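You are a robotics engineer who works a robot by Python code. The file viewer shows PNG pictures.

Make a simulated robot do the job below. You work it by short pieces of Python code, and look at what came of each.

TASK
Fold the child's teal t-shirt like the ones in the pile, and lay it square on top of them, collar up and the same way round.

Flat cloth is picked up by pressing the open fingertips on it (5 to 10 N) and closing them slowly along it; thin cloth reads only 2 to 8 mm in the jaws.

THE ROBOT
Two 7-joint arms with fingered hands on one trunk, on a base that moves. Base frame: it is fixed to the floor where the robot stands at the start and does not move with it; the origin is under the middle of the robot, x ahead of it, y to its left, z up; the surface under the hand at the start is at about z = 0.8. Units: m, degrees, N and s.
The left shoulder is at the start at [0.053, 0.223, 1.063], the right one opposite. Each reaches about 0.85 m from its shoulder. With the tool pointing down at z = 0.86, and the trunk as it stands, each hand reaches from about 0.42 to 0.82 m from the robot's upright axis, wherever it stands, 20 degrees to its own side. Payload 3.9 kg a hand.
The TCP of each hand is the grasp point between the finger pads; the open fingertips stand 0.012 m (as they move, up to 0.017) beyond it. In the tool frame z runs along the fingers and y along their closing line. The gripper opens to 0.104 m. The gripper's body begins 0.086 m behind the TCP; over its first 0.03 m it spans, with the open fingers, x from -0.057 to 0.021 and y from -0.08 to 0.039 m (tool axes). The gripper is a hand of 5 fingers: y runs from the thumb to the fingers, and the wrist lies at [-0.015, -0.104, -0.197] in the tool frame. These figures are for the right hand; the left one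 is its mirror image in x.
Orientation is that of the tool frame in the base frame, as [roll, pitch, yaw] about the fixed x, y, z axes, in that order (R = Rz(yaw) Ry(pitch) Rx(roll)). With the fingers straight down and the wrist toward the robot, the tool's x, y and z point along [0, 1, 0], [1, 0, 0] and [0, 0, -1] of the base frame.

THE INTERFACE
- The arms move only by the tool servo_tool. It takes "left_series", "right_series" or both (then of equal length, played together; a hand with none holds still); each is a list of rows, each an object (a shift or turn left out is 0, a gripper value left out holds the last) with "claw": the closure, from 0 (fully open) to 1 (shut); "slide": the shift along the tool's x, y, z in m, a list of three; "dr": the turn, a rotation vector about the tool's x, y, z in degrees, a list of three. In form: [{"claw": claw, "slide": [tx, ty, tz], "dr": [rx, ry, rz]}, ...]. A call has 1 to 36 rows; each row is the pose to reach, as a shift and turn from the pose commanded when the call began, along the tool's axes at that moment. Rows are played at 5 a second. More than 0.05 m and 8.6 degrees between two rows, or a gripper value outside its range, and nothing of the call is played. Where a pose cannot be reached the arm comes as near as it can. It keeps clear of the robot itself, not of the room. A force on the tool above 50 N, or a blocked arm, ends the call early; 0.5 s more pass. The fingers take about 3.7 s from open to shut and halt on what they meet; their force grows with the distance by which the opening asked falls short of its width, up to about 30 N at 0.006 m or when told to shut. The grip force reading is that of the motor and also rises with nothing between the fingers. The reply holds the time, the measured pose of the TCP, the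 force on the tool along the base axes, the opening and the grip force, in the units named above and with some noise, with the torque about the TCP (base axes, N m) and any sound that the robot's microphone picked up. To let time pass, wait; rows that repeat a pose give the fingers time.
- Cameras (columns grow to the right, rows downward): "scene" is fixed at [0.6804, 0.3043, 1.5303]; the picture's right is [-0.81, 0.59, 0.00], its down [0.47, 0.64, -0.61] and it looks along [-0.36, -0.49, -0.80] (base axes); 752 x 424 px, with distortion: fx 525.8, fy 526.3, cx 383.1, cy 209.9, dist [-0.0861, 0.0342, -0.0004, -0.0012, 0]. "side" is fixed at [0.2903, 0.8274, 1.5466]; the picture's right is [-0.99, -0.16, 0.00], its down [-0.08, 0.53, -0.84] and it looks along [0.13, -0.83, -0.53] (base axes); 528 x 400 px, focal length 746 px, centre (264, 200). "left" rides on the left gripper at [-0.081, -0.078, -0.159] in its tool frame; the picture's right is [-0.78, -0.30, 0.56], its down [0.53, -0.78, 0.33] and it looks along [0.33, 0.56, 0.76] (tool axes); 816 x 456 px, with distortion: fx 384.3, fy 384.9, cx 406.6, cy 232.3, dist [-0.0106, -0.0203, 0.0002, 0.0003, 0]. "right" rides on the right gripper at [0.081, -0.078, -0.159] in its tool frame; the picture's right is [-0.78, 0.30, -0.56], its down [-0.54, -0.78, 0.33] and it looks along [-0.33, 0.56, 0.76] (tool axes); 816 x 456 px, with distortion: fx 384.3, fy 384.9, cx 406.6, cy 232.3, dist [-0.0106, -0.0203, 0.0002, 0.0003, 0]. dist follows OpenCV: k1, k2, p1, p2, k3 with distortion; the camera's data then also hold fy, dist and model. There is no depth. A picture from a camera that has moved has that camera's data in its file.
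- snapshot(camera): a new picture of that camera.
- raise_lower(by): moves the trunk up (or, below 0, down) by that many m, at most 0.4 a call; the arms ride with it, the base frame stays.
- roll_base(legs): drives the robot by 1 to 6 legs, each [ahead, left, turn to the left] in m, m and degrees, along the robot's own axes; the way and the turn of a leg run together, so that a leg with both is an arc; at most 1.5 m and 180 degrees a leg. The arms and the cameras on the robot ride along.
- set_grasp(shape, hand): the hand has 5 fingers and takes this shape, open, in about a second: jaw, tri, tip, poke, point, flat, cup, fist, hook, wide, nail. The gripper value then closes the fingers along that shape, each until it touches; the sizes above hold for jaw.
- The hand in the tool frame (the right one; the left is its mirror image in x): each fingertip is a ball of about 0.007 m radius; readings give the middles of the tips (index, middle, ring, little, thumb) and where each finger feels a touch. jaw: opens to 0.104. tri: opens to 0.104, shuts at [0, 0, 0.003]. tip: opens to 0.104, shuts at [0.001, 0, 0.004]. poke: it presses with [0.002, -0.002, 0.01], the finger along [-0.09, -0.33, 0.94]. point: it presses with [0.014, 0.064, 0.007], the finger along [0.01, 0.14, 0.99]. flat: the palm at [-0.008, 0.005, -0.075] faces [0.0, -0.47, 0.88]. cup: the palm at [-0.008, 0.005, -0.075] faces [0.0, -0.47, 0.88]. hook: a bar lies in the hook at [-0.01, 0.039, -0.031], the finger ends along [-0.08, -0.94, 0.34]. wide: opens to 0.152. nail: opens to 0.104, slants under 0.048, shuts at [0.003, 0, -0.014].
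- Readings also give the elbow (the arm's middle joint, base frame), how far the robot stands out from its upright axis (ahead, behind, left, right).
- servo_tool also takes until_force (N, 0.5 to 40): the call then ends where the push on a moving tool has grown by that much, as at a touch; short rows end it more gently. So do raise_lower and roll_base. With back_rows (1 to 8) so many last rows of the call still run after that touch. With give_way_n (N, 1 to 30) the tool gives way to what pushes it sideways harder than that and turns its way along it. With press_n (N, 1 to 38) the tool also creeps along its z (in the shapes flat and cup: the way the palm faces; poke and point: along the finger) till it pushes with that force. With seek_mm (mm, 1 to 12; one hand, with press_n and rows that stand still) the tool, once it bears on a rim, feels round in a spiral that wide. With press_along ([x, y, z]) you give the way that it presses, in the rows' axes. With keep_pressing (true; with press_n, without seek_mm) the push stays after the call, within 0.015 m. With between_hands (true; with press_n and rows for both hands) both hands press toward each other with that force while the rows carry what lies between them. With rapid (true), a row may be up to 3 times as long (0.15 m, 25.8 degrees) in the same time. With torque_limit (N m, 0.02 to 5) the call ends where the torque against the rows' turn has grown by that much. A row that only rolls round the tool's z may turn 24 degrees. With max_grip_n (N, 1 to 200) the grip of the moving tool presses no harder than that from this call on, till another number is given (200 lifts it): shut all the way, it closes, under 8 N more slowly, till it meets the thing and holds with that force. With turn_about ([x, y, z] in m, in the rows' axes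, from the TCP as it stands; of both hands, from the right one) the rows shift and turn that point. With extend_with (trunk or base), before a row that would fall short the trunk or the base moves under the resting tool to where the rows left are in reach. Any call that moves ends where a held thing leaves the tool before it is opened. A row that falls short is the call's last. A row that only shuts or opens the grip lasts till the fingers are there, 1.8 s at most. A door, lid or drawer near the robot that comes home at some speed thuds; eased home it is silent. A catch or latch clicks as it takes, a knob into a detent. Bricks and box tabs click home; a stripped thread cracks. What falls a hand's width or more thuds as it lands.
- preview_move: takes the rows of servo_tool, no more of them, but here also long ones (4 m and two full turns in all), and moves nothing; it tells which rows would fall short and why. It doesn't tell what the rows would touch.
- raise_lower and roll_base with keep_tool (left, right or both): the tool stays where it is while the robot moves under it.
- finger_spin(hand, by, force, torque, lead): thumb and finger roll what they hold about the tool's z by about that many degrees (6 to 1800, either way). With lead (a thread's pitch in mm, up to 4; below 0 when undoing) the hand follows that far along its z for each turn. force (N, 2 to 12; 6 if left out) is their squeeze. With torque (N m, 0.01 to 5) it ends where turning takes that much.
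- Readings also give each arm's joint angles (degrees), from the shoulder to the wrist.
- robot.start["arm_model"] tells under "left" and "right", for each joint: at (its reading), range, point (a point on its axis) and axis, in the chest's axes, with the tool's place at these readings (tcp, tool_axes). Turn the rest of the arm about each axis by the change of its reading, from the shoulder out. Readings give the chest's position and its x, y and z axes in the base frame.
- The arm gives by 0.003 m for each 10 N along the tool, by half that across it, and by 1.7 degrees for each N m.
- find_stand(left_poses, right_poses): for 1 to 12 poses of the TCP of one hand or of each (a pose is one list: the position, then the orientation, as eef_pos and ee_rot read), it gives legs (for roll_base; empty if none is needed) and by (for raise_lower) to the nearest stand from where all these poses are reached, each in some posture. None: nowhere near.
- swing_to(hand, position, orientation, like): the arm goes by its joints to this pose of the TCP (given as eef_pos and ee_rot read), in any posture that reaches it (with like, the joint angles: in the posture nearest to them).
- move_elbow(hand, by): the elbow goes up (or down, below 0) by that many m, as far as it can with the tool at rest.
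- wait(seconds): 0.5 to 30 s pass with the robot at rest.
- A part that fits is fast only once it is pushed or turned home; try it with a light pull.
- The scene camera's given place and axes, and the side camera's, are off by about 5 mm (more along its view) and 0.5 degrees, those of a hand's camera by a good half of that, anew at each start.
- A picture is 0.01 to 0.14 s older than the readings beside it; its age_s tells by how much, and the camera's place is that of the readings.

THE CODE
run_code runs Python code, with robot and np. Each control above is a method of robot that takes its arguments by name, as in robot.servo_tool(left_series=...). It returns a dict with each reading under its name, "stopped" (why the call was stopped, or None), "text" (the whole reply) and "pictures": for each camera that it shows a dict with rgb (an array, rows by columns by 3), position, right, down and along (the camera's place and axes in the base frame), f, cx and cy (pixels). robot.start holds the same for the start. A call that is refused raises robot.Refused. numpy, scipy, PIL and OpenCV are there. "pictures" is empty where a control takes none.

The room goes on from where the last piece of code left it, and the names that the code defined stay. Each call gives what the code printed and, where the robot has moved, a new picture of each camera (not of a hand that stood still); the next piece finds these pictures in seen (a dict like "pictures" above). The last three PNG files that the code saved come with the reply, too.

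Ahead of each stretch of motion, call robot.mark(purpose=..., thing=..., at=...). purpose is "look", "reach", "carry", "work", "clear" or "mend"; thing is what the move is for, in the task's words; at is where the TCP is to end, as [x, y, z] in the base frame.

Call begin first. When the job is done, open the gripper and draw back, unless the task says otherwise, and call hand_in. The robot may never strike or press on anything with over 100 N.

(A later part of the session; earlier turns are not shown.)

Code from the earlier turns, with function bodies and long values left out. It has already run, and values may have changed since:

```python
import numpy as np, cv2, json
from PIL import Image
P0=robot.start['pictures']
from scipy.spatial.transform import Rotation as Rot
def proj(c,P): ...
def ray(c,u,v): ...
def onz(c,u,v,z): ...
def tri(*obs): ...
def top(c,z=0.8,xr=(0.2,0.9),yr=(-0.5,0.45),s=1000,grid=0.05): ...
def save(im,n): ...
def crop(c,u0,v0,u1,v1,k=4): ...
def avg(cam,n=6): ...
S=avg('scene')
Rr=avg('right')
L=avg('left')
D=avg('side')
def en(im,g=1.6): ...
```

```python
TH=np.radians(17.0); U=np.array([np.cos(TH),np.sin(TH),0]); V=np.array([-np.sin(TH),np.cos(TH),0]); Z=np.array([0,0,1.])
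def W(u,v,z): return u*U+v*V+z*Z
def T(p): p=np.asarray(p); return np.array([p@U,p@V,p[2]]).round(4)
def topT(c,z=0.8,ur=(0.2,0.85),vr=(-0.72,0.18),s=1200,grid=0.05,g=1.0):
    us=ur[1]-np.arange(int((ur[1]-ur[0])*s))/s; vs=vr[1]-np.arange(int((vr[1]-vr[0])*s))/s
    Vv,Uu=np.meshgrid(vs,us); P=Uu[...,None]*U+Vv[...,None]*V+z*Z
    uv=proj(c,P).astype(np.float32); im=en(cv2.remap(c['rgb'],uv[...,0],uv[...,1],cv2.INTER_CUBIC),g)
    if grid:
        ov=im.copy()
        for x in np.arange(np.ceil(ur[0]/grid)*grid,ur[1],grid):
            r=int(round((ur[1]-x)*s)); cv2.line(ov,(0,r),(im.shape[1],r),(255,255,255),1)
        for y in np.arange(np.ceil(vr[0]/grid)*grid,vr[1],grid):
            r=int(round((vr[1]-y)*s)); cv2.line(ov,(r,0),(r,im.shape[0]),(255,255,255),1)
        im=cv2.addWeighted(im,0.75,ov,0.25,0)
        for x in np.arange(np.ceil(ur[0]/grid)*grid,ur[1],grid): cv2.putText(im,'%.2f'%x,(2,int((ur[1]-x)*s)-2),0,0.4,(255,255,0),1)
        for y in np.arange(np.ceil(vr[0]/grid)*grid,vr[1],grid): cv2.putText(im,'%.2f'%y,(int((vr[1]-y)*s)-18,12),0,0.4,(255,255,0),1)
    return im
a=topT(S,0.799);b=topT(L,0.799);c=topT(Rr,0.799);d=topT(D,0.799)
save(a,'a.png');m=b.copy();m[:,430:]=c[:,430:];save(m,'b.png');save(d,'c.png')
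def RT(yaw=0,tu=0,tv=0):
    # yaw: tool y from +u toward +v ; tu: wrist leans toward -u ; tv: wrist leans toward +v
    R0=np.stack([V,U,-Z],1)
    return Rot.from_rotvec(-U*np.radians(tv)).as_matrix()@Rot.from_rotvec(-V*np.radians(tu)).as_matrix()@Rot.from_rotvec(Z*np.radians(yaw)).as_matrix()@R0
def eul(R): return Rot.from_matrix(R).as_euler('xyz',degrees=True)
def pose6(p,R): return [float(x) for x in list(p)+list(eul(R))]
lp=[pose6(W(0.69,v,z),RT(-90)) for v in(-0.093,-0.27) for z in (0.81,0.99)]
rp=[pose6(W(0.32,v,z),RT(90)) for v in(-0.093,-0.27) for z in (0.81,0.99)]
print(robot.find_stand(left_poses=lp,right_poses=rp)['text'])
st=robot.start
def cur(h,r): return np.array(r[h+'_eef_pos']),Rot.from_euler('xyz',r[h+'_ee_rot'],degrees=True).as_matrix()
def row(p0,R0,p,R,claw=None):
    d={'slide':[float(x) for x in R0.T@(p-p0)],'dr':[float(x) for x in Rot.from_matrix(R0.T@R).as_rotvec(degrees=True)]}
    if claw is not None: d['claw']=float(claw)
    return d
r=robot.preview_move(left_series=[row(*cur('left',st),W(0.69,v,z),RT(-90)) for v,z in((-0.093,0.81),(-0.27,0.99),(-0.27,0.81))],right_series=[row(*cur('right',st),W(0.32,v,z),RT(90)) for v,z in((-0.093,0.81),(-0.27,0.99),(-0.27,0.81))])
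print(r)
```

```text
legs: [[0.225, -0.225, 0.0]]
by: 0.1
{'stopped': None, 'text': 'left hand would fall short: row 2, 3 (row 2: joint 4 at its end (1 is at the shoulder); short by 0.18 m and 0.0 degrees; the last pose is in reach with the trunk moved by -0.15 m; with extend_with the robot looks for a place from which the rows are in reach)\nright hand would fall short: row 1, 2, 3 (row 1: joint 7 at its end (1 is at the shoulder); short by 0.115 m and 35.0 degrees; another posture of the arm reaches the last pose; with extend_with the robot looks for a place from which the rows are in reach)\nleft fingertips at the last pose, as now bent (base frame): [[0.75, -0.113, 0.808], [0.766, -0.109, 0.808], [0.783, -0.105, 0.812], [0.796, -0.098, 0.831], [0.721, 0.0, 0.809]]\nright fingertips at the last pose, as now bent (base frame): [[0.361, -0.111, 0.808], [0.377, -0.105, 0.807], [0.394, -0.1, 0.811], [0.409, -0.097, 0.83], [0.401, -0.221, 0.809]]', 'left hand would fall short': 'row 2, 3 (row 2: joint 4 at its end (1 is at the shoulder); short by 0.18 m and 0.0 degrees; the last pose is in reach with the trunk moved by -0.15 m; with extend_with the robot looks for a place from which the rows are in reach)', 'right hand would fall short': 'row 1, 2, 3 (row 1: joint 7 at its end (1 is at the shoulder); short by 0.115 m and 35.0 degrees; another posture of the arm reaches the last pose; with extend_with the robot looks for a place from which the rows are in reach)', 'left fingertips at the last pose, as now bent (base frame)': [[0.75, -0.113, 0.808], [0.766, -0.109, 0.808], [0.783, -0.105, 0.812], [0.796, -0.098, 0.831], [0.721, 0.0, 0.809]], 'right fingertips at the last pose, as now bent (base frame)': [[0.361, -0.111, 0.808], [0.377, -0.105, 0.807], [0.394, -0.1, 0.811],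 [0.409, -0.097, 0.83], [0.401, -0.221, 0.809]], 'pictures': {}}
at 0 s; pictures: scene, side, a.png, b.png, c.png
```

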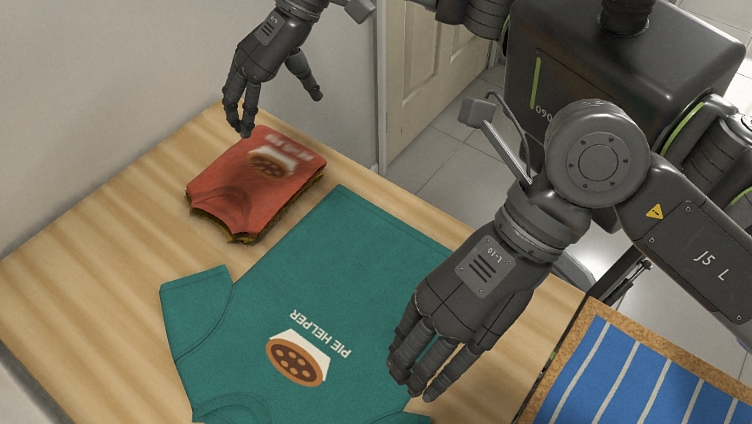

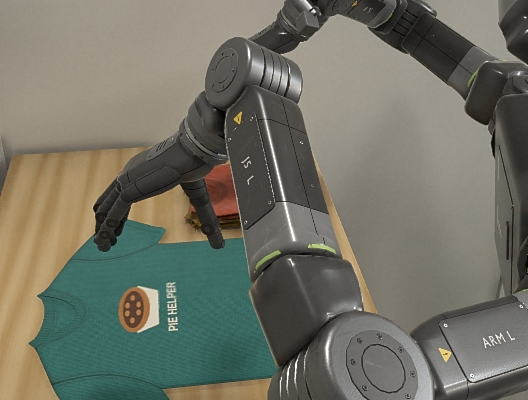

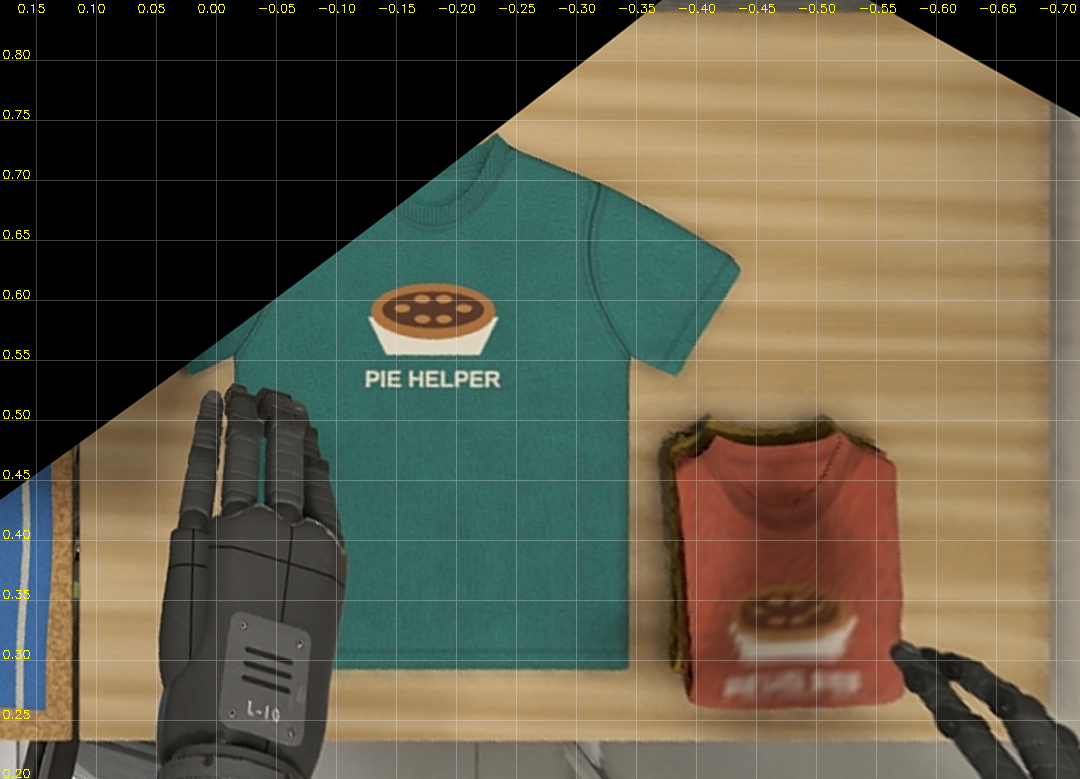

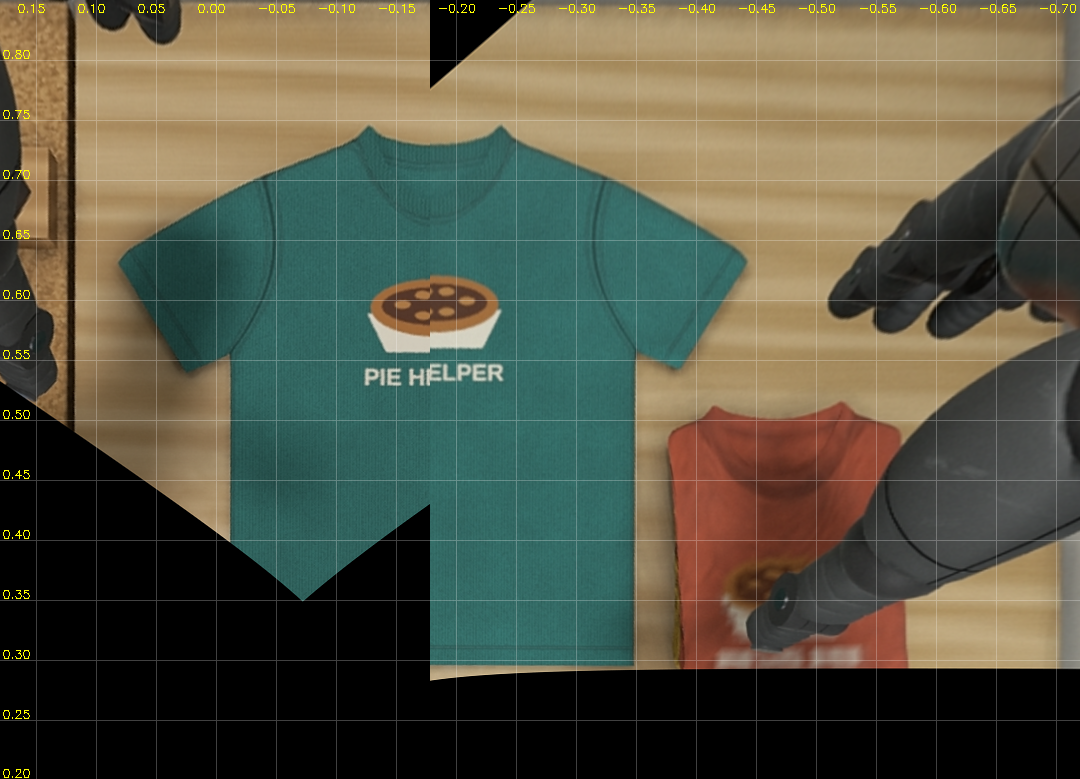

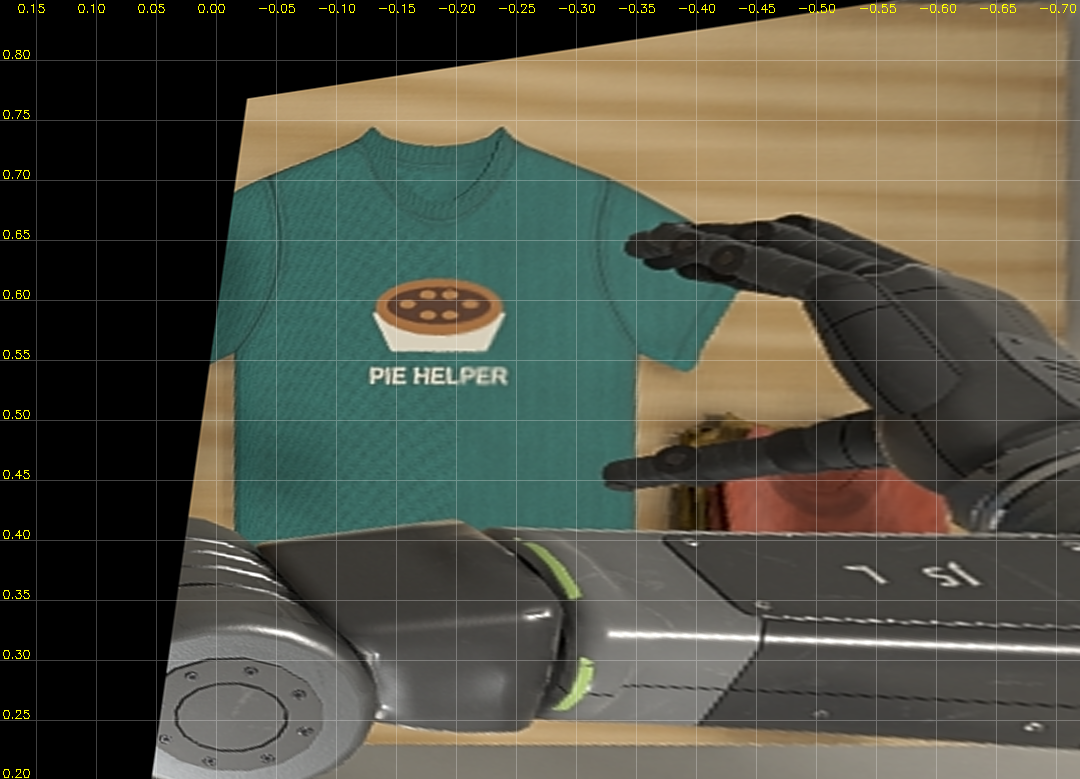

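```python
from scipy.optimize import least_squares
AM=st['arm_model']
def fk(h,q):
    m=AM[h]; R=np.eye(3); t=np.zeros(3); pts=[]
    for i in range(7):
        a=np.array(m['axis'][i]);a=a/np.linalg.norm(a);p=np.array(m['point'][i]); pts.append(R@p+t)
        th=np.radians(q[i]-m['at'][i]);K=np.array([[0,-a[2],a[1]],[a[2],0,-a[0]],[-a[1],a[0],0]]);Ri=np.eye(3)+np.sin(th)*K+(1-np.cos(th))*K@K
        t=R@(p-Ri@p)+t; R=R@Ri
    return R@np.array(m['tcp'])+t,R@np.array(m['tool_axes']).T,pts
C0p=np.array(st['chest position']);C0R=np.array(st['chest axes']).T
def chest(x=0,y=0,hd=0):
    Rz=Rot.from_euler('z',hd,degrees=True).as_matrix(); return Rz@C0p+[x,y,0],Rz@C0R
def ik(h,p,R,q0,ch,w=0.0004):
    cp,cR=ch; pl=cR.T@(p-cp); Rl=cR.T@R; rg=np.array(AM[h]['range'])
    q0=np.clip(q0,rg[:,0]+3.1,rg[:,1]-3.1)
    def f(q):
        a,b,_=fk(h,q); return np.r_[(a-pl)*10,Rot.from_matrix(b@Rl.T).as_rotvec()*2,w*(q-q0)]
    s=least_squares(f,q0,bounds=(rg[:,0]+3,rg[:,1]-3),max_nfev=60)
    e=f(s.x); pts=[cR@x+cp for x in fk(h,s.x)[2]]
    return s.x,np.linalg.norm(e[:3])/10,np.degrees(np.linalg.norm(e[3:6])/2),pts
def chain(h,poses,q0,ch,pr=True):
    q=np.array(q0,float)
    for p,R in poses:
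        q,e,er,pts=ik(h,p,R,q,ch)
        if pr: print(h,T(p),q.round(0),'err %.3f %.1f'%(e,er),'elbow',T(pts[3]).round(2),'wrist',T(pts[5]).round(2))
    return q
path=[(-0.093,0.81),(-0.2,0.93),(-0.27,0.99),(-0.27,0.81),(-0.1,0.99)]
for hd in (0,-15,-25):
    print('hd',hd); ch=chest(0,0,hd)
    chain('left',[(W(0.685,v,z),RT(-90,12)) for v,z in path],AM['left']['at'],ch)
    chain('right',[(W(0.325,v,z),RT(90)) for v,z in path],AM['right']['at'],ch)
    q=np.array(AM['right']['at']);q[4]+=180;q[5]*=-1;q[6]+=180
    chain('right',[(W(0.325,v,z),RT(90)) for v,z in path],q,ch)
for p,z in [((575,265),0.2),((595,283),0.2),((575,265),0.3),((615,290),0.3),((645,262),0.0)]: print(T(onz(S,*p,z)))
```

```text
hd 0
left [ 0.685 -0.093  0.81 ] [ 83.  23. -66.  56.  88. -62. -52.] err 0.000 0.0 elbow [0.43 0.21 0.98] wrist [0.66 0.01 1.01]
left [ 0.685 -0.2    0.93 ] [ 99.   1. -65.  29.  89. -69. -53.] err 0.000 0.0 elbow [0.43 0.09 1.07] wrist [ 0.66 -0.1   1.13]
left [ 0.685 -0.27   0.99 ] [108. -13. -64.   7.  90. -66. -59.] err 0.015 4.7 elbow [0.38 0.02 1.12] wrist [ 0.63 -0.15  1.18]
left [ 0.685 -0.27   0.81 ] [ 91. -14. -65.   7.  89. -53. -66.] err 0.012 3.4 elbow [0.39 0.02 1.03] wrist [ 0.64 -0.15  1.  ]
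left [ 0.685 -0.1    0.99 ] [101.  19. -64.  49.  92. -77. -48.] err 0.000 0.0 elbow [0.44 0.19 1.08] wrist [0.66 0.   1.19]
right [ 0.325 -0.093  0.81 ] [ 135.   10. -144.  120. -161.  -14. -109.] err 0.009 2.4 elbow [ 0.23 -0.35  1.24] wrist [ 0.33 -0.19  1.01]
right [ 0.325 -0.2    0.93 ] [ 148.   27. -144.  121. -161.  -29. -108.] err 0.084 15.0 elbow [ 0.14 -0.42  1.28] wrist [ 0.33 -0.26  1.1 ]
right [ 0.325 -0.27   0.99 ] [ 141.   36. -144.   93. -161.  -72. -104.] err 0.082 32.0 elbow [ 0.14 -0.46  1.23] wrist [ 0.41 -0.4   1.13]
right [ 0.325 -0.27   0.81 ] [ 131.   42. -144.  135. -123.   22. -169.] err 0.053 24.5 elbow [ 0.14 -0.5   1.18] wrist [ 0.25 -0.29  0.99]
right [ 0.325 -0.1    0.99 ] [  77.    8.  -35.  122.  -88.  112. -169.] err 0.041 14.7 elbow [ 0.27 -0.35  0.96] wrist [ 0.29 -0.18  1.21]
right [ 0.325 -0.093  0.81 ] [ 75.  32. -74. 118.  90. -68. -27.] err 0.000 0.0 elbow [ 0.19 -0.46  0.95] wrist [ 0.34 -0.2   1.01]
right [ 0.325 -0.2    0.93 ] [ 85.  46. -60. 116. 112. -82. -36.] err 0.000 0.0 elbow [ 0.15 -0.51  1.01] wrist [ 0.34 -0.3   1.13]
right [ 0.325 -0.27   0.99 ] [ 90.  51. -55. 108. 122. -93. -43.] err 0.000 0.0 elbow [ 0.12 -0.53  1.04] wrist [ 0.34 -0.37  1.19]
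right [ 0.325 -0.27   0.81 ] [ 70.  55. -64. 112. 106. -76. -57.] err 0.000 0.0 elbow [ 0.08 -0.53  0.97] wrist [ 0.34 -0.37  1.01]
right [ 0.325 -0.1    0.99 ] [ 97.  30. -63. 114. 112. -79. -19.] err 0.000 0.0 elbow [ 0.22 -0.45  1.06] wrist [ 0.34 -0.2   1.19]
hd -15
left [ 0.685 -0.093  0.81 ] [ 79.  50. -68.  76.  90. -57. -42.] err 0.000 0.0 elbow [0.47 0.25 0.99] wrist [0.66 0.01 1.01]
left [ 0.685 -0.2    0.93 ] [ 95.  33. -69.  62.  88. -68. -36.] err 0.000 0.0 elbow [0.49 0.15 1.05] wrist [ 0.66 -0.1   1.13]
left [ 0.685 -0.27   0.99 ] [104.  17. -69.  40.  89. -72. -40.] err 0.000 0.0 elbow [0.47 0.06 1.1 ] wrist [ 0.66 -0.17  1.19]
left [ 0.685 -0.27   0.81 ] [ 86.  20. -71.  46.  85. -56. -42.] err 0.000 0.0 elbow [0.47 0.07 1.  ] wrist [ 0.66 -0.17  1.01]
left [ 0.685 -0.1    0.99 ] [ 98.  46. -65.  72.  93. -77. -37.] err 0.000 0.0 elbow [0.49 0.22 1.07] wrist [0.66 0.   1.19]
right [ 0.325 -0.093  0.81 ] [ 135.   -8. -141.  105. -159.  -29. -110.] err 0.000 0.0 elbow [ 0.19 -0.31  1.24] wrist [ 0.34 -0.2   1.01]
right [ 0.325 -0.2    0.93 ] [ 149.    8. -144.  105. -161.  -47. -109.] err 0.025 4.8 elbow [ 0.1  -0.36  1.3 ] wrist [ 0.33 -0.29  1.12]
right [ 0.325 -0.27   0.99 ] [ 147.   17. -144.   93. -161.  -65. -108.] err 0.049 15.1 elbow [ 0.07 -0.41  1.29] wrist [ 0.35 -0.38  1.17]
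right [ 0.325 -0.27   0.81 ] [ 125.   23. -144.  107. -161.  -28. -132.] err 0.048 20.5 elbow [ 0.1  -0.47  1.18] wrist [ 0.3  -0.37  0.97]
right [ 0.325 -0.1    0.99 ] [ 158.   -1. -136.  101. -159.  -52.  -96.] err 0.000 0.0 elbow [ 0.09 -0.29  1.34] wrist [ 0.34 -0.2   1.19]
right [ 0.325 -0.093  0.81 ] [ 75.  13. -75. 105.  92. -74. -37.] err 0.000 0.0 elbow [ 0.15 -0.42  0.94] wrist [ 0.34 -0.2   1.01]
right [ 0.325 -0.2    0.93 ] [ 86.  24. -62. 102. 109. -88. -42.] err 0.000 0.0 elbow [ 0.12 -0.47  1.  ] wrist [ 0.34 -0.3   1.13]
right [ 0.325 -0.27   0.99 ] [ 91.  28. -57.  94. 116. -98. -48.] err 0.000 0.0 elbow [ 0.1  -0.49  1.04] wrist [ 0.34 -0.37  1.19]
right [ 0.325 -0.27   0.81 ] [ 73.  32. -65.  98. 103. -85. -61.] err 0.000 0.0 elbow [ 0.07 -0.49  0.95] wrist [ 0.34 -0.37  1.01]
right [ 0.325 -0.1    0.99 ] [ 95.  10. -63. 101. 110. -85. -28.] err 0.000 0.0 elbow [ 0.18 -0.42  1.05] wrist [ 0.34 -0.2   1.19]
hd -25
left [ 0.685 -0.093  0.81 ] [ 78.  68. -73.  86.  95. -51. -39.] err 0.000 0.0 elbow [0.49 0.26 1.02] wrist [0.66 0.01 1.01]
left [ 0.685 -0.2    0.93 ] [ 96.  51. -73.  75.  91. -66. -30.] err 0.000 0.0 elbow [0.52 0.16 1.06] wrist [ 0.66 -0.1   1.13]
left [ 0.685 -0.27   0.99 ] [103.  37. -73.  59.  90. -71. -31.] err 0.000 0.0 elbow [0.51 0.08 1.09] wrist [ 0.66 -0.17  1.19]
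left [ 0.685 -0.27   0.81 ] [ 86.  39. -76.  63.  87. -52. -32.] err 0.000 0.0 elbow [0.51 0.1  1.01] wrist [ 0.66 -0.17  1.01]
left [ 0.685 -0.1    0.99 ] [ 99.  64. -68.  82.  97. -75. -34.] err 0.000 0.0 elbow [0.5  0.24 1.07] wrist [0.66 0.   1.19]
right [ 0.325 -0.093  0.81 ] [ 134.  -17. -137.   96. -161.  -35. -108.] err 0.000 0.0 elbow [ 0.16 -0.3   1.23] wrist [ 0.34 -0.2   1.01]
right [ 0.325 -0.2    0.93 ] [ 147.   -5. -143.   92. -161.  -58. -110.] err 0.000 0.0 elbow [ 0.09 -0.32  1.29] wrist [ 0.34 -0.3   1.13]
right [ 0.325 -0.27   0.99 ] [ 148.    3. -144.   86. -161.  -69. -110.] err 0.022 6.5 elbow [ 0.05 -0.36  1.3 ] wrist [ 0.33 -0.37  1.18]
right [ 0.325 -0.27   0.81 ] [ 128.    7. -144.   97. -161.  -39. -127.] err 0.035 14.3 elbow [ 0.09 -0.42  1.21] wrist [ 0.3  -0.37  1.  ]
right [ 0.325 -0.1    0.99 ] [ 156.  -10. -131.   92. -157.  -57.  -98.] err 0.000 0.0 elbow [ 0.08 -0.27  1.32] wrist [ 0.34 -0.2   1.19]
right [ 0.325 -0.093  0.81 ] [ 75.   2. -76.  96.  93. -78. -43.] err 0.000 0.0 elbow [ 0.12 -0.4   0.94] wrist [ 0.34 -0.2   1.01]
right [ 0.325 -0.2    0.93 ] [ 87.  10. -63.  92. 108. -92. -48.] err 0.000 0.0 elbow [ 0.1  -0.45  1.  ] wrist [ 0.34 -0.3   1.13]
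right [ 0.325 -0.27   0.99 ] [  93.   14.  -58.   83.  114. -101.  -54.] err 0.000 0.0 elbow [ 0.09 -0.46  1.04] wrist [ 0.34 -0.37  1.19]
right [ 0.325 -0.27   0.81 ] [ 76.  18. -67.  87. 101. -89. -66.] err 0.000 0.0 elbow [ 0.06 -0.46  0.95] wrist [ 0.34 -0.37  1.01]
right [ 0.325 -0.1    0.99 ] [ 94.  -2. -62.  92. 109. -88. -34.] err 0.000 0.0 elbow [ 0.15 -0.4   1.05] wrist [ 0.34 -0.2   1.19]
[-0.2499  0.0676  0.2   ]
[-0.2282  0.1416  0.2   ]
[-0.1755  0.0694  0.3   ]
[-0.1677  0.1911  0.3   ]
[-0.5573  0.2597  0.    ]
at 0 s; pictures: none, as the robot has not moved
```

```python
ch=chest(0,0,-20)
qf=np.array([85,25,-75,100,100,-80,-50.])
qt=chain('right',[(W(0.325,-0.269,0.88),RT(90))],qf,ch)
q0=np.array(AM['right']['at'])
for s in np.linspace(0,1,9):
    p,R,pts=fk('right',q0+(qt-q0)*s); p=ch[1]@p+ch[0];R=ch[1]@R
    print(round(s,2),T(p).round(2),'cam',T(p+R@[0.081,-0.078,-0.159]).round(2),'elb',T(ch[1]@pts[3]+ch[0]).round(2))
ql=chain('left',[(W(0.69,-0.269,0.81),RT(-90,10)),(W(0.69,-0.08,1.0),RT(-90,10)),(W(0.69,-0.25,0.815),RT(-90,10,-15)),(W(0.69,-0.093,0.81),RT(-90,10)),(W(0.69,-0.26,0.98),RT(-90,10))],AM['left']['at'],ch)
qr=chain('right',[(W(0.325,-0.269,0.81),RT(90)),(W(0.325,-0.08,1.0),RT(90)),(W(0.325,-0.25,0.815),RT(90,0,-15)),(W(0.325,-0.093,0.81),RT(90)),(W(0.325,-0.26,0.98),RT(90)),(W(0.325,-0.11,0.815),RT(90,0,15))],qt,ch)
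chain('left',[(W(0.52,-0.122,0.81),RT(-25)),(W(0.52,-0.122,1.06),RT(-25)),(W(0.5,-0.393,1.06),RT(-25)),(W(0.31,-0.393,0.85),RT(-25,25))],ql,ch)
chain('right',[(W(0.52,-0.24,0.81),RT(25)),(W(0.52,-0.24,1.06),RT(25)),(W(0.5,-0.511,1.06),RT(25)),(W(0.31,-0.511,0.85),RT(25,25))],qr,ch)
save(crop(L,200,220,560,456,3),'a.png')
```

```text
right [ 0.325 -0.269  0.88 ] [ 86.  26. -69.  93. 111. -87. -59.] err 0.000 0.0 elbow [ 0.07 -0.49  1.  ] wrist [ 0.34 -0.37  1.08]
0.0 [ 0.24 -0.46  1.04] cam [ 0.23 -0.35  1.2 ] elb [-0.1  -0.53  1.11]
0.12 [ 0.28 -0.32  1.05] cam [ 0.24 -0.33  1.24] elb [-0.07 -0.54  1.1 ]
0.25 [ 0.3  -0.22  1.14] cam [ 0.26 -0.36  1.28] elb [-0.05 -0.53  1.09]
0.38 [ 0.34 -0.23  1.25] cam [ 0.3  -0.42  1.27] elb [-0.03 -0.53  1.08]
0.5 [ 0.42 -0.31  1.28] cam [ 0.34 -0.46  1.2 ] elb [-0.   -0.53  1.07]
0.62 [ 0.49 -0.39  1.21] cam [ 0.35 -0.46  1.1 ] elb [ 0.02 -0.52  1.05]
0.75 [ 0.51 -0.4   1.05] cam [ 0.32 -0.42  1.03] elb [ 0.04 -0.51  1.04]
0.88 [ 0.44 -0.34  0.92] cam [ 0.27 -0.37  1.01] elb [ 0.05 -0.5   1.02]
1.0 [ 0.32 -0.27  0.88] cam [ 0.24 -0.35  1.04] elb [ 0.07 -0.49  1.  ]
left [ 0.69  -0.269  0.81 ] [ 84.  28. -68.  51.  85. -58. -40.] err 0.000 0.0 elbow [0.49 0.08 1.  ] wrist [ 0.67 -0.16  1.01]
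left [ 0.69 -0.08  1.  ] [ 97.  55. -60.  74.  95. -81. -37.] err 0.000 0.0 elbow [0.49 0.23 1.07] wrist [0.67 0.02 1.2 ]
left [ 0.69  -0.25   0.815] [ 90.  21. -74.  41.  81. -70. -40.] err 0.000 0.0 elbow [0.48 0.04 1.02] wrist [ 0.67 -0.2   1.03]
left [ 0.69  -0.093  0.81 ] [ 77.  57. -66.  78.  93. -57. -43.] err 0.000 0.0 elbow [0.48 0.25 1.  ] wrist [0.67 0.01 1.01]
left [ 0.69 -0.26  0.98] [102.  28. -69.  49.  90. -73. -36.] err 0.000 0.0 elbow [0.5  0.08 1.09] wrist [ 0.67 -0.16  1.18]
right [ 0.325 -0.269  0.81 ] [ 79.  26. -73.  93. 106. -82. -64.] err 0.000 0.0 elbow [ 0.06 -0.48  0.97] wrist [ 0.34 -0.37  1.01]
right [ 0.325 -0.08   1.   ] [101.   3. -68.  96. 114. -81. -31.] err 0.000 0.0 elbow [ 0.17 -0.41  1.08] wrist [ 0.34 -0.18  1.2 ]
right [ 0.325 -0.25   0.815] [ 73.  27. -67.  88. 116. -81. -71.] err 0.000 0.0 elbow [ 0.05 -0.48  0.94] wrist [ 0.34 -0.4   0.98]
right [ 0.325 -0.093  0.81 ] [ 78.   8. -78. 100.  94. -73. -40.] err 0.000 0.0 elbow [ 0.14 -0.42  0.95] wrist [ 0.34 -0.2   1.01]
right [ 0.325 -0.26   0.98 ] [ 93.  21. -61.  90. 116. -96. -51.] err 0.000 0.0 elbow [ 0.09 -0.48  1.04] wrist [ 0.34 -0.36  1.18]
right [ 0.325 -0.11   0.815] [ 84.   3. -81. 100.  88. -82. -32.] err 0.000 0.0 elbow [ 0.16 -0.4   0.98] wrist [ 0.34 -0.16  1.03]
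left [ 0.52  -0.122  0.81 ] [ 65.  52. -61. 123.  38. -92.  72.] err 0.000 0.0 elbow [0.47 0.23 0.95] wrist [ 0.43 -0.06  1.01]
left [ 0.52  -0.122  1.06 ] [ 103.   46.  -57.  113.   69. -112.   66.] err 0.000 0.0 elbow [0.5  0.18 1.09] wrist [ 0.43 -0.06  1.26]
left [ 0.5   -0.393  1.06 ] [111.   1. -70.  58.  55. -98.  62.] err 0.000 0.0 elbow [ 0.42 -0.06  1.14] wrist [ 0.41 -0.34  1.26]
left [ 0.31  -0.393  0.85 ] [  96.  -16. -100.   86.   35. -112.  104.] err 0.000 0.0 elbow [ 0.36 -0.13  1.04] wrist [ 0.15 -0.34  0.99]
right [ 0.52 -0.24  0.81] [ 81.   6. -73.  72.  69. -61.   0.] err 0.000 0.0 elbow [ 0.15 -0.41  0.97] wrist [ 0.43 -0.3   1.01]
right [ 0.52 -0.24  1.06] [106.  -1. -61.  60.  83. -81.  -1.] err 0.000 0.0 elbow [ 0.18 -0.39  1.12] wrist [ 0.43 -0.3   1.26]
right [ 0.5   -0.511  1.06 ] [114.   2. -56.   8.  88. -85. -52.] err 0.007 2.3 elbow [ 0.16 -0.39  1.16] wrist [ 0.4  -0.56  1.25]
right [ 0.31  -0.511  0.85 ] [ 60.  62. -52. 100. 105. -41. -48.] err 0.000 0.0 elbow [-0.15 -0.52  0.97] wrist [ 0.15 -0.57  0.99]
at 0 s; pictures: a.png
```

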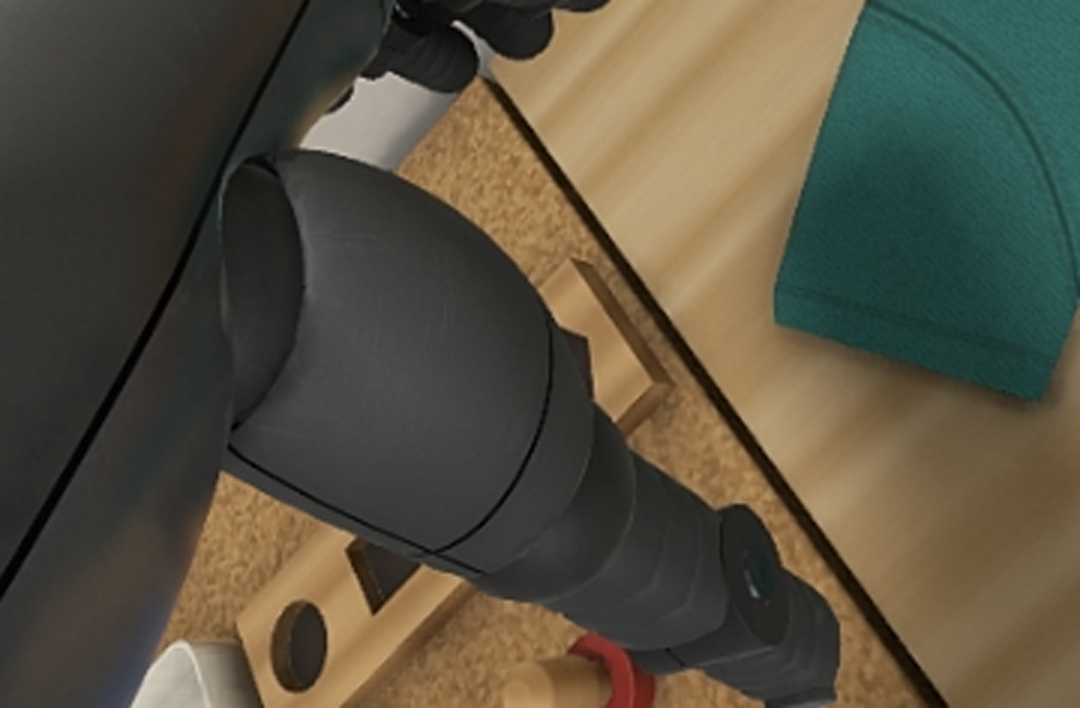

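```python
from scipy.spatial.transform import Slerp
from scipy.interpolate import PchipInterpolator
last=dict(st)
def show(r):
    global last
    last=r
    print('stopped:',r['stopped'],'t',r.get('time'))
    for h in('left','right'):
        if h+'_eef_pos' not in r: continue
        p,R=cur(h,r)
        print(h,T(p),'rot',r[h+'_ee_rot'],'F',r[h+'_ft_force'],'w',r[h+'_gripper_width'],'gf',r[h+'_gripper_force'],'q',r[h+'_joint angles'],'elb',T(r[h+'_elbow']))
    for k in r:
        if any(s in k for s in('touch','sound','short','feel','press')): print(' ',k,':',r[k])
def tips(h,r=None):
    r=r or last; p,R=cur(h,r); return np.array([T(p+R@np.array(t)) for t in r[h+'_fingertips']])
def ease(n,a=0.6):
    t=np.arange(1,n+1)/n; return (1-a)*t+a*(0.5-0.5*np.cos(np.pi*t))
def curve(keys,n,ts=None,a=0.6):
    # keys: (p,R,claw); smooth path through them
    ts=np.linspace(0,1,len(keys)) if ts is None else np.array(ts,float)/ts[-1]
    s=np.clip(ease(n,a),0,1); P=PchipInterpolator(ts,np.array([k[0] for k in keys]))(s)
    Rs=Slerp(ts,Rot.from_matrix(np.array([k[1] for k in keys])))(s).as_matrix()
    cl=np.interp(s,ts,[k[2] for k in keys])
    return [(P[i],Rs[i],cl[i]) for i in range(n)]
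def rows(h,poses,base=None):
    p0,R0=base or cur(h,last); return [row(p0,R0,*x) for x in poses]
def short(r): return [l for l in r['text'].split('\n') if 'fingertips' not in l]
robot.mark(purpose='reach',thing='teal t-shirt',at=[float(x) for x in W(0.69,-0.269,0.85)])
r=robot.roll_base(legs=[[0.02,-0.025,-18]]); show(r); print(r['robot x, y, heading'],r['chest position'])
p,R=cur('left',last)
pl=curve([(p,R,0),(W(0.64,-0.24,0.96),RT(-70,8),0.35),(W(0.69,-0.269,0.85),RT(-90,10),0.55)],13)
pv=robot.preview_move(left_series=rows('left',pl)); print(short(pv))
if 'would fall short' not in pv['text']:
    r=robot.servo_tool(left_series=rows('left',pl)); show(r); print(r['left_fingertips']); print(tips('left'))
```

```text
stopped: None t 1.9
left [ 0.5214 -0.1759  1.0696] rot [-179.9, 0.0, 72.2] F [0.1, -0.1, -0.1] w 0.1038 gf 0.1 q [115.1, 44.7, -71.6, 107.9, 77.3, -97.8, 59.9] elb [0.4944 0.1668 1.138 ]
right [ 0.264  -0.481   1.0423] rot [-179.8, -0.1, 72.1] F [-0.1, 0.1, 0.1] w 0.1038 gf 0.1 q [110.5, 56.1, -67.8, 118.5, -101.7, 97.2, -121.0] elb [-0.0683 -0.5689  1.111 ]
[0.0171, -0.0293, -17.7] [0.0301, -0.0326, 1.0682]
['every row is in reach']
stopped: None t 5.7
left [ 0.6896 -0.2673  0.8508] rot [-179.9, -10.1, 17.0] F [-0.4, 0.1, 0.4] w 0.0468 gf 0.2 q [89.4, 32.4, -73.2, 59.7, 88.9, -59.5, -35.7] elb [0.5013 0.0904 1.022 ]
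right [ 0.264  -0.4808  1.0424] rot [-179.8, -0.1, 72.1] F [0.0, 0.2, -0.1] w 0.1038 gf 0.1 q [110.5, 56.2, -67.8, 118.7, -101.6, 97.3, -120.9] elb [-0.0693 -0.5686  1.111 ]
[[-0.0058, 0.0312, 0.0042], [0.0105, 0.0316, 0.0037], [0.0272, 0.031, -0.0005], [0.0426, 0.0333, -0.0123], [-0.0007, -0.0309, 0.0028]]
[[ 0.6846 -0.2985  0.8456]
 [ 0.7006 -0.2989  0.8489]
 [ 0.7163 -0.2983  0.856 ]
 [ 0.7294 -0.3006  0.8703]
 [ 0.6894 -0.2364  0.848 ]]
at 6 s; pictures: scene, right, left, side
```

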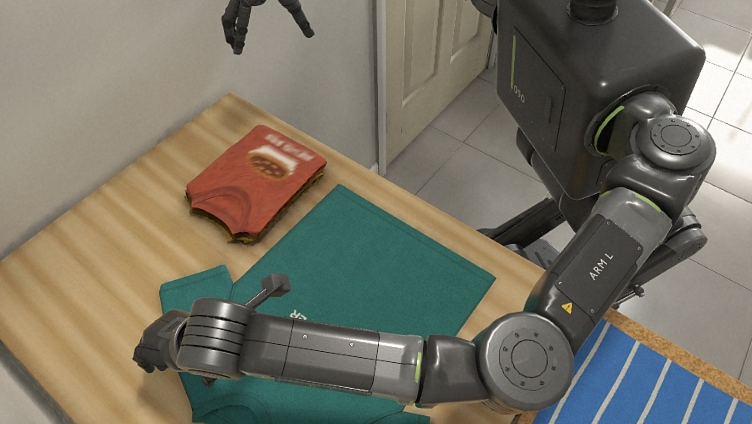

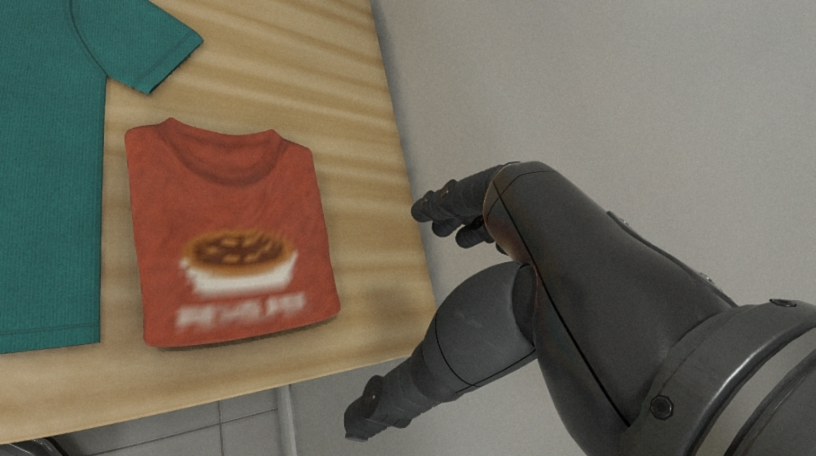

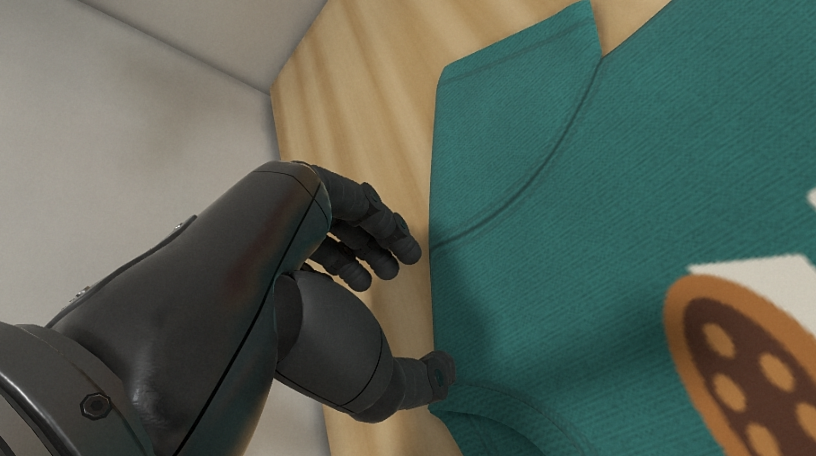

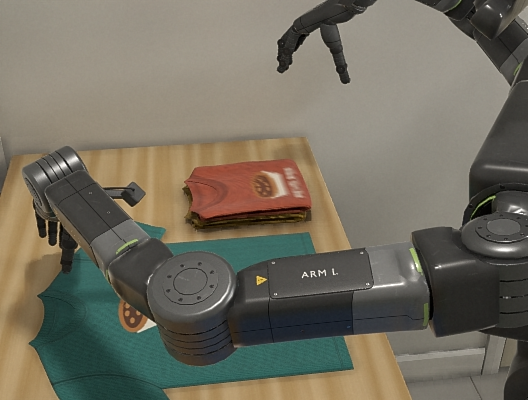

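```python
P1=dict(seen)
R1=P1['right'];S1=P1['scene'];D1=P1['side']
for n,o in dict(cl=[(R1,170,117),(Rr,342.5,248),(S,232.5,233.7)],cr=[(R1,272,129),(Rr,415,267),(S,192.2,207)],nl=[(R1,146,343),(S,326.5,162.5),(D1,311,206)],nr=[(R1,339,314),(S,259,125),(D1,298,160)]).items():
    p,e=tri(*o);print(n,T(p),e)
save(np.hstack([topT(R1,0.83,(0.24,0.54),(-0.58,-0.32),2000),topT(S1,0.83,(0.24,0.54),(-0.58,-0.32),2000),topT(D1,0.83,(0.24,0.54),(-0.58,-0.32),2000)]),'a.png')
save(crop(D1,170,145,330,240,8),'b.png')
ch=(np.array(last['chest position']),np.array(last['chest axes']).T)
tp=W(0.325,-0.269,0.90);tR=RT(90,5)
qt=chain('right',[(tp,tR)],qf,ch)
robot.mark(purpose='reach',thing='teal t-shirt',at=[float(x) for x in tp])
try:
    r=robot.swing_to(hand='right',position=[float(x) for x in tp],orientation=[float(x) for x in eul(tR)],like=[float(x) for x in qt]); show(r)
except robot.Refused as e: print('refused',e)
```

```text
cl [ 0.4977 -0.4021  0.826 ] [0.0022, 0.0023, 0.0043]
cr [ 0.5004 -0.5011  0.8258] [0.0031, 0.0027, 0.0056]
nl [ 0.2842 -0.3787  0.8296] [0.0021, 0.0045, 0.0034]
nr [ 0.2829 -0.5481  0.8284] [0.0037, 0.0059, 0.0077]
right [ 0.325 -0.269  0.9  ] [ 86.  29. -68. 104. 109. -82. -53.] err 0.000 0.0 elbow [ 0.08 -0.53  1.01] wrist [ 0.32 -0.37  1.1 ]
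stopped: None t 11.6
left [ 0.6901 -0.2672  0.8512] rot [-180.0, -10.1, 17.0] F [-0.4, 0.1, 0.3] w 0.0468 gf 0.1 q [89.3, 32.4, -73.2, 59.7, 88.9, -59.5, -35.7] elb [0.5013 0.0904 1.023 ]
right [ 0.3253 -0.2686  0.9   ] rot [-180.0, 4.8, -163.3] F [0.2, -0.3, -0.5] w 0.1038 gf 0.1 q [84.9, 29.0, -66.0, 104.2, 108.4, -82.7, -51.9] elb [ 0.0787 -0.526   1.001 ]
at 12 s; pictures: scene, right, side, a.png, b.png
```

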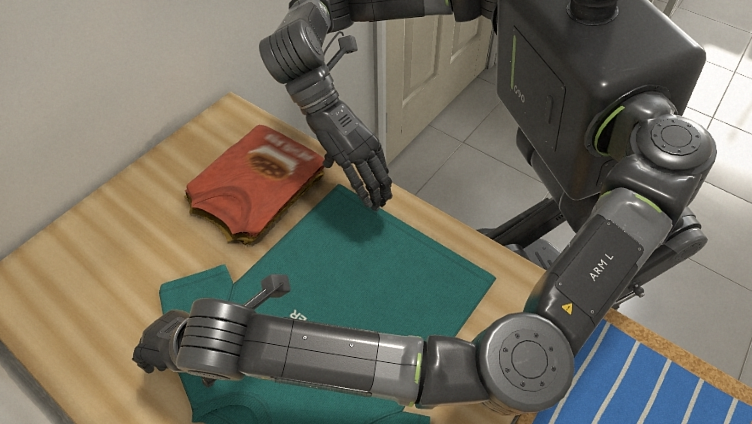

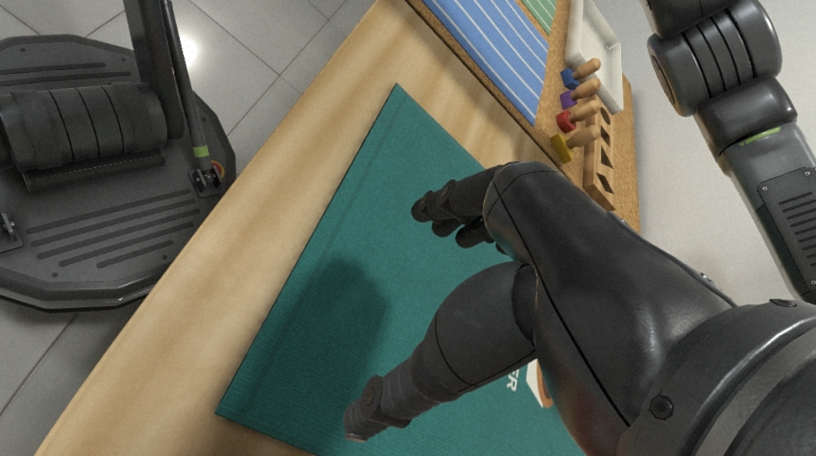

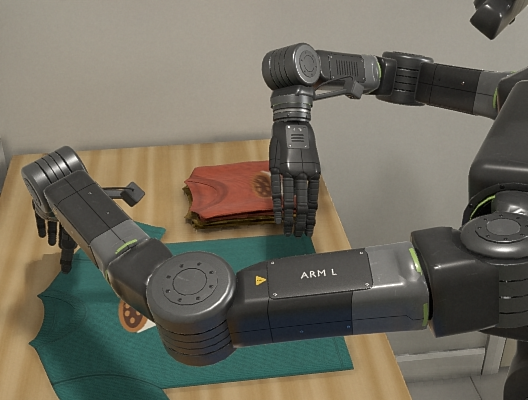

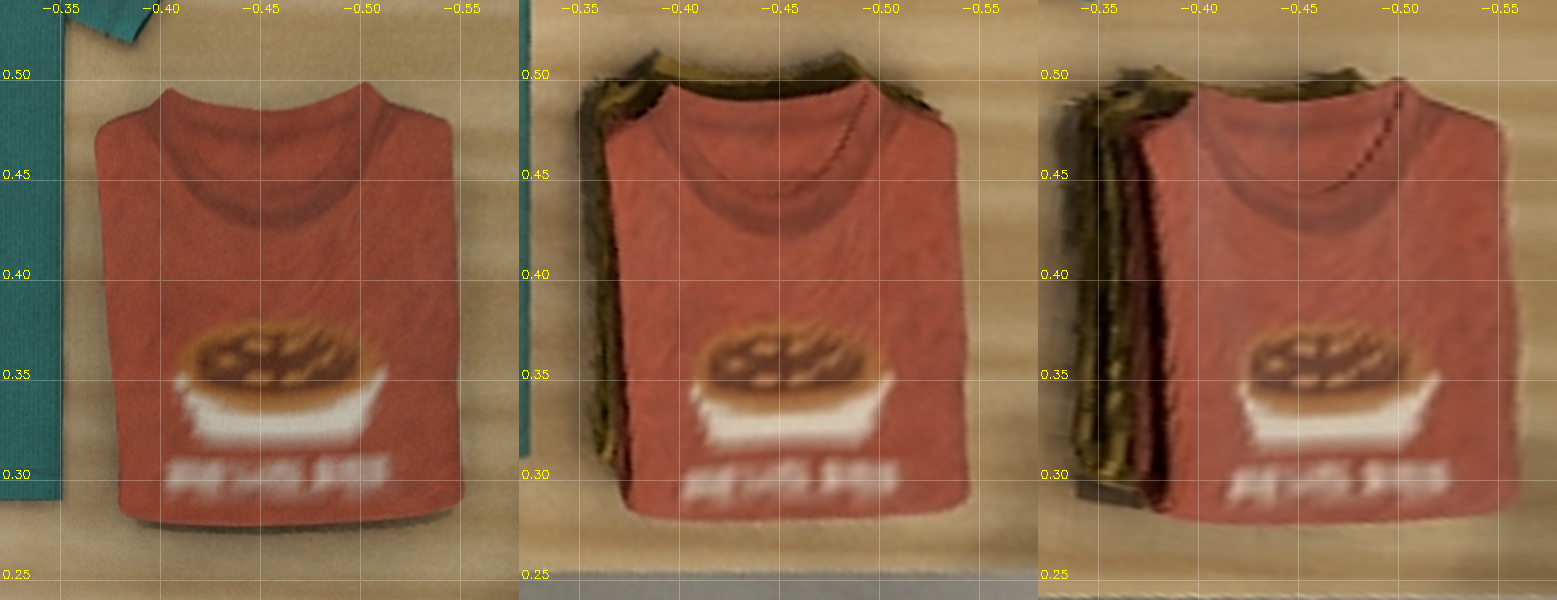

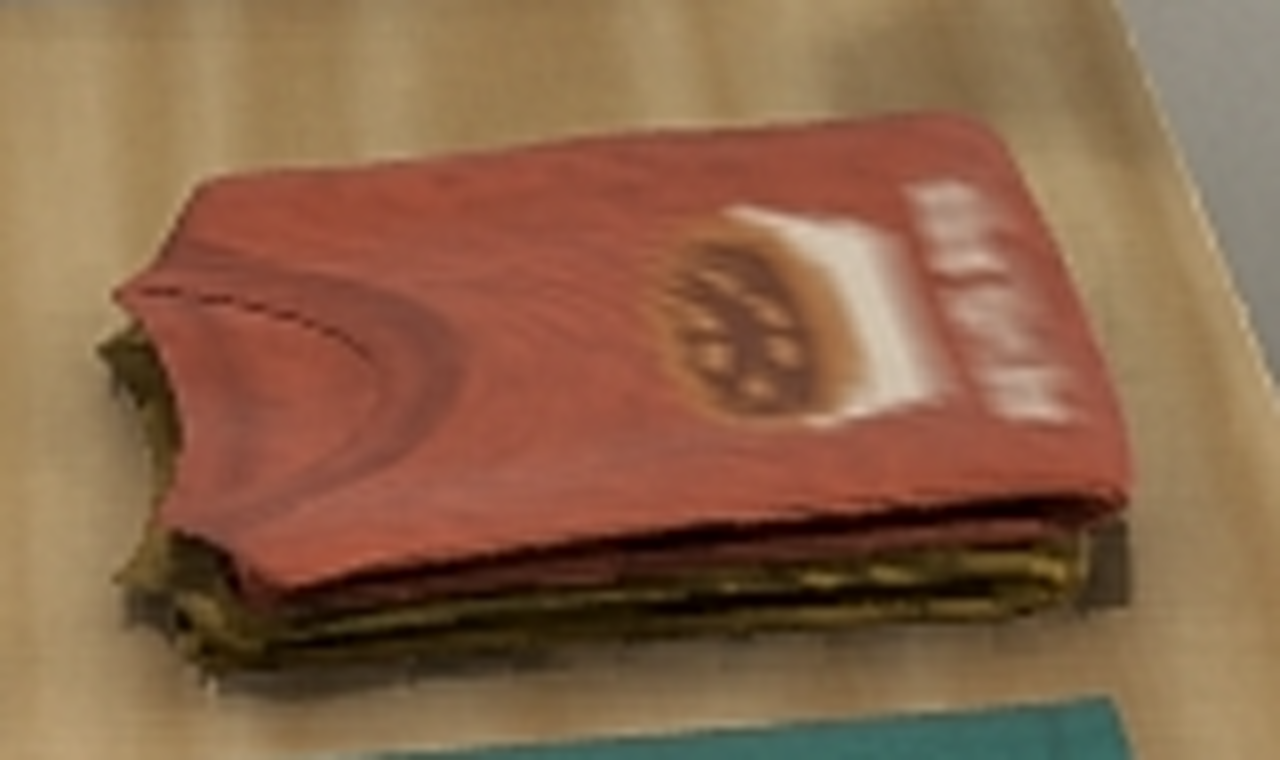

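```python
R2=seen['right']
print('peg',tri((R2,597,105),(L,371,447)))
print('hem corners',T(onz(R2,397,83,0.799)),T(onz(R2,215,413,0.799)),T(onz(seen['scene'],495,277,0.799)),T(onz(seen['scene'],338,184,0.799)))
VF=-0.269; UN=0.322; UF=0.688
RL=RT(-90,3,1.5); RR=RT(90,3,-1.5)
robot.mark(purpose='reach',thing='teal t-shirt',at=[float(x) for x in W(UN,VF,0.81)])
pl=curve([(*cur('left',last),0.55),(W(UF,VF,0.818),RL,0.55)],11)
pr=curve([(*cur('right',last),0.0),(W(UN,VF,0.818),RR,0.55)],11)
r=robot.servo_tool(left_series=rows('left',pl),right_series=rows('right',pr)); show(r)
r=robot.servo_tool(left_series=[{'claw':0.55}]*4,right_series=[{'claw':0.55}]*4,press_n=7); show(r)
print(r['text']); print(tips('left'));print(tips('right'))
```

```text
peg (array([0.48754317, 0.38822079, 0.85516503]), [0.0017, 0.0017])
hem corners [ 0.2968 -0.0091  0.799 ] [ 0.2949 -0.3389  0.799 ] [ 0.294  -0.0169  0.799 ] [ 0.2947 -0.3426  0.799 ]
stopped: None t 14.9
left [ 0.6866 -0.2697  0.8182] rot [178.6, -2.9, 17.0] F [-0.1, 0.0, 0.0] w 0.0468 gf 0.1 q [85.7, 29.2, -69.9, 51.1, 94.7, -61.1, -42.0] elb [0.4967 0.0751 1.004 ]
right [ 0.3217 -0.2692  0.8176] rot [178.5, 2.8, -163.0] F [-0.1, -0.2, 0.2] w 0.0465 gf 0.0 q [75.8, 29.8, -69.4, 102.4, 103.1, -79.0, -58.4] elb [ 0.0636 -0.5203  0.956 ]
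stopped: None t 16.2
left [ 0.6871 -0.2702  0.8136] rot [178.7, -3.1, 17.1] F [-0.3, 1.0, 7.0] w 0.0474 gf 0.1 q [85.3, 28.5, -69.8, 49.8, 94.6, -60.9, -42.8] elb [0.4955 0.0712 1.002 ]
right [ 0.3224 -0.2693  0.8137] rot [178.8, 3.0, -163.0] F [-0.8, -0.2, 8.0] w 0.0468 gf 0.1 q [75.5, 29.5, -69.7, 101.9, 102.5, -78.8, -58.8] elb [ 0.0639 -0.5194  0.954 ]
time: 16.2
left_eef_pos: [0.7361, -0.0575, 0.8136]
left_ee_rot: [178.7, -3.1, 17.1]
left_ft_force: [-0.3, 1.0, 7.0]
left_mean force: [-0.29, 0.42, 3.68]
left_torque: [0.22, 0.04, 0.02]
left_gripper_width: 0.0474
left_gripper_force: 0.1
left_shape: jaw
left_fingertips: [[-0.0058, 0.0312, 0.0042], [0.0105, 0.0316, 0.0037], [0.0272, 0.031, -0.0005], [0.0426, 0.0333, -0.0123], [0.0004, -0.0314, 0.0032]]
left_joint angles: [85.3, 28.5, -69.8, 49.8, 94.6, -60.9, -42.8]
left_elbow: [0.453, 0.213, 1.002]
right_eef_pos: [0.3871, -0.1633, 0.8137]
right_ee_rot: [178.8, 3.0, -163.0]
right_ft_force: [-0.8, -0.2, 8.0]
right_mean force: [-0.23, -0.4, 4.67]
right_torque: [-0.28, -0.09, -0.03]
right_gripper_width: 0.0468
right_gripper_force: 0.1
right_shape: jaw
right_fingertips: [[0.0062, 0.0305, 0.0037], [-0.0111, 0.0303, 0.0034], [-0.0266, 0.0313, 0.0001], [-0.0431, 0.0324, -0.0124], [-0.0004, -0.0309, 0.0025]]
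right_joint angles: [75.5, 29.5, -69.7, 101.9, 102.5, -78.8, -58.8]
right_elbow: [0.213, -0.478, 0.954]
left joints allow a turn about the tool's z of: [20.0, -140.0]
right joints allow a turn about the tool's z of: [130.0, -140.0]
trunk travel left (down, up): [-0.186, 0.206]
robot x, y, heading: [0.0172, -0.0293, -17.7]
stands out: [0.76, 0.42, 0.44, 0.44]
chest position: [0.0293, -0.0315, 1.069]
chest axes: [[0.9411, -0.3025, -0.1509], [0.306, 0.952, -0.0002], [0.1437, -0.0459, 0.9886]]
[[ 0.6816 -0.3015  0.8098]
 [ 0.6978 -0.3019  0.8112]
 [ 0.7143 -0.3011  0.8163]
 [ 0.729  -0.3031  0.8289]
 [ 0.6877 -0.2389  0.8097]]
[[ 0.3164 -0.2388  0.8103]
 [ 0.3337 -0.239   0.8115]
 [ 0.349  -0.238   0.8156]
 [ 0.3648 -0.2372  0.829 ]
 [ 0.323  -0.3002  0.8106]]
at 16 s; pictures: scene, right, left, side
```

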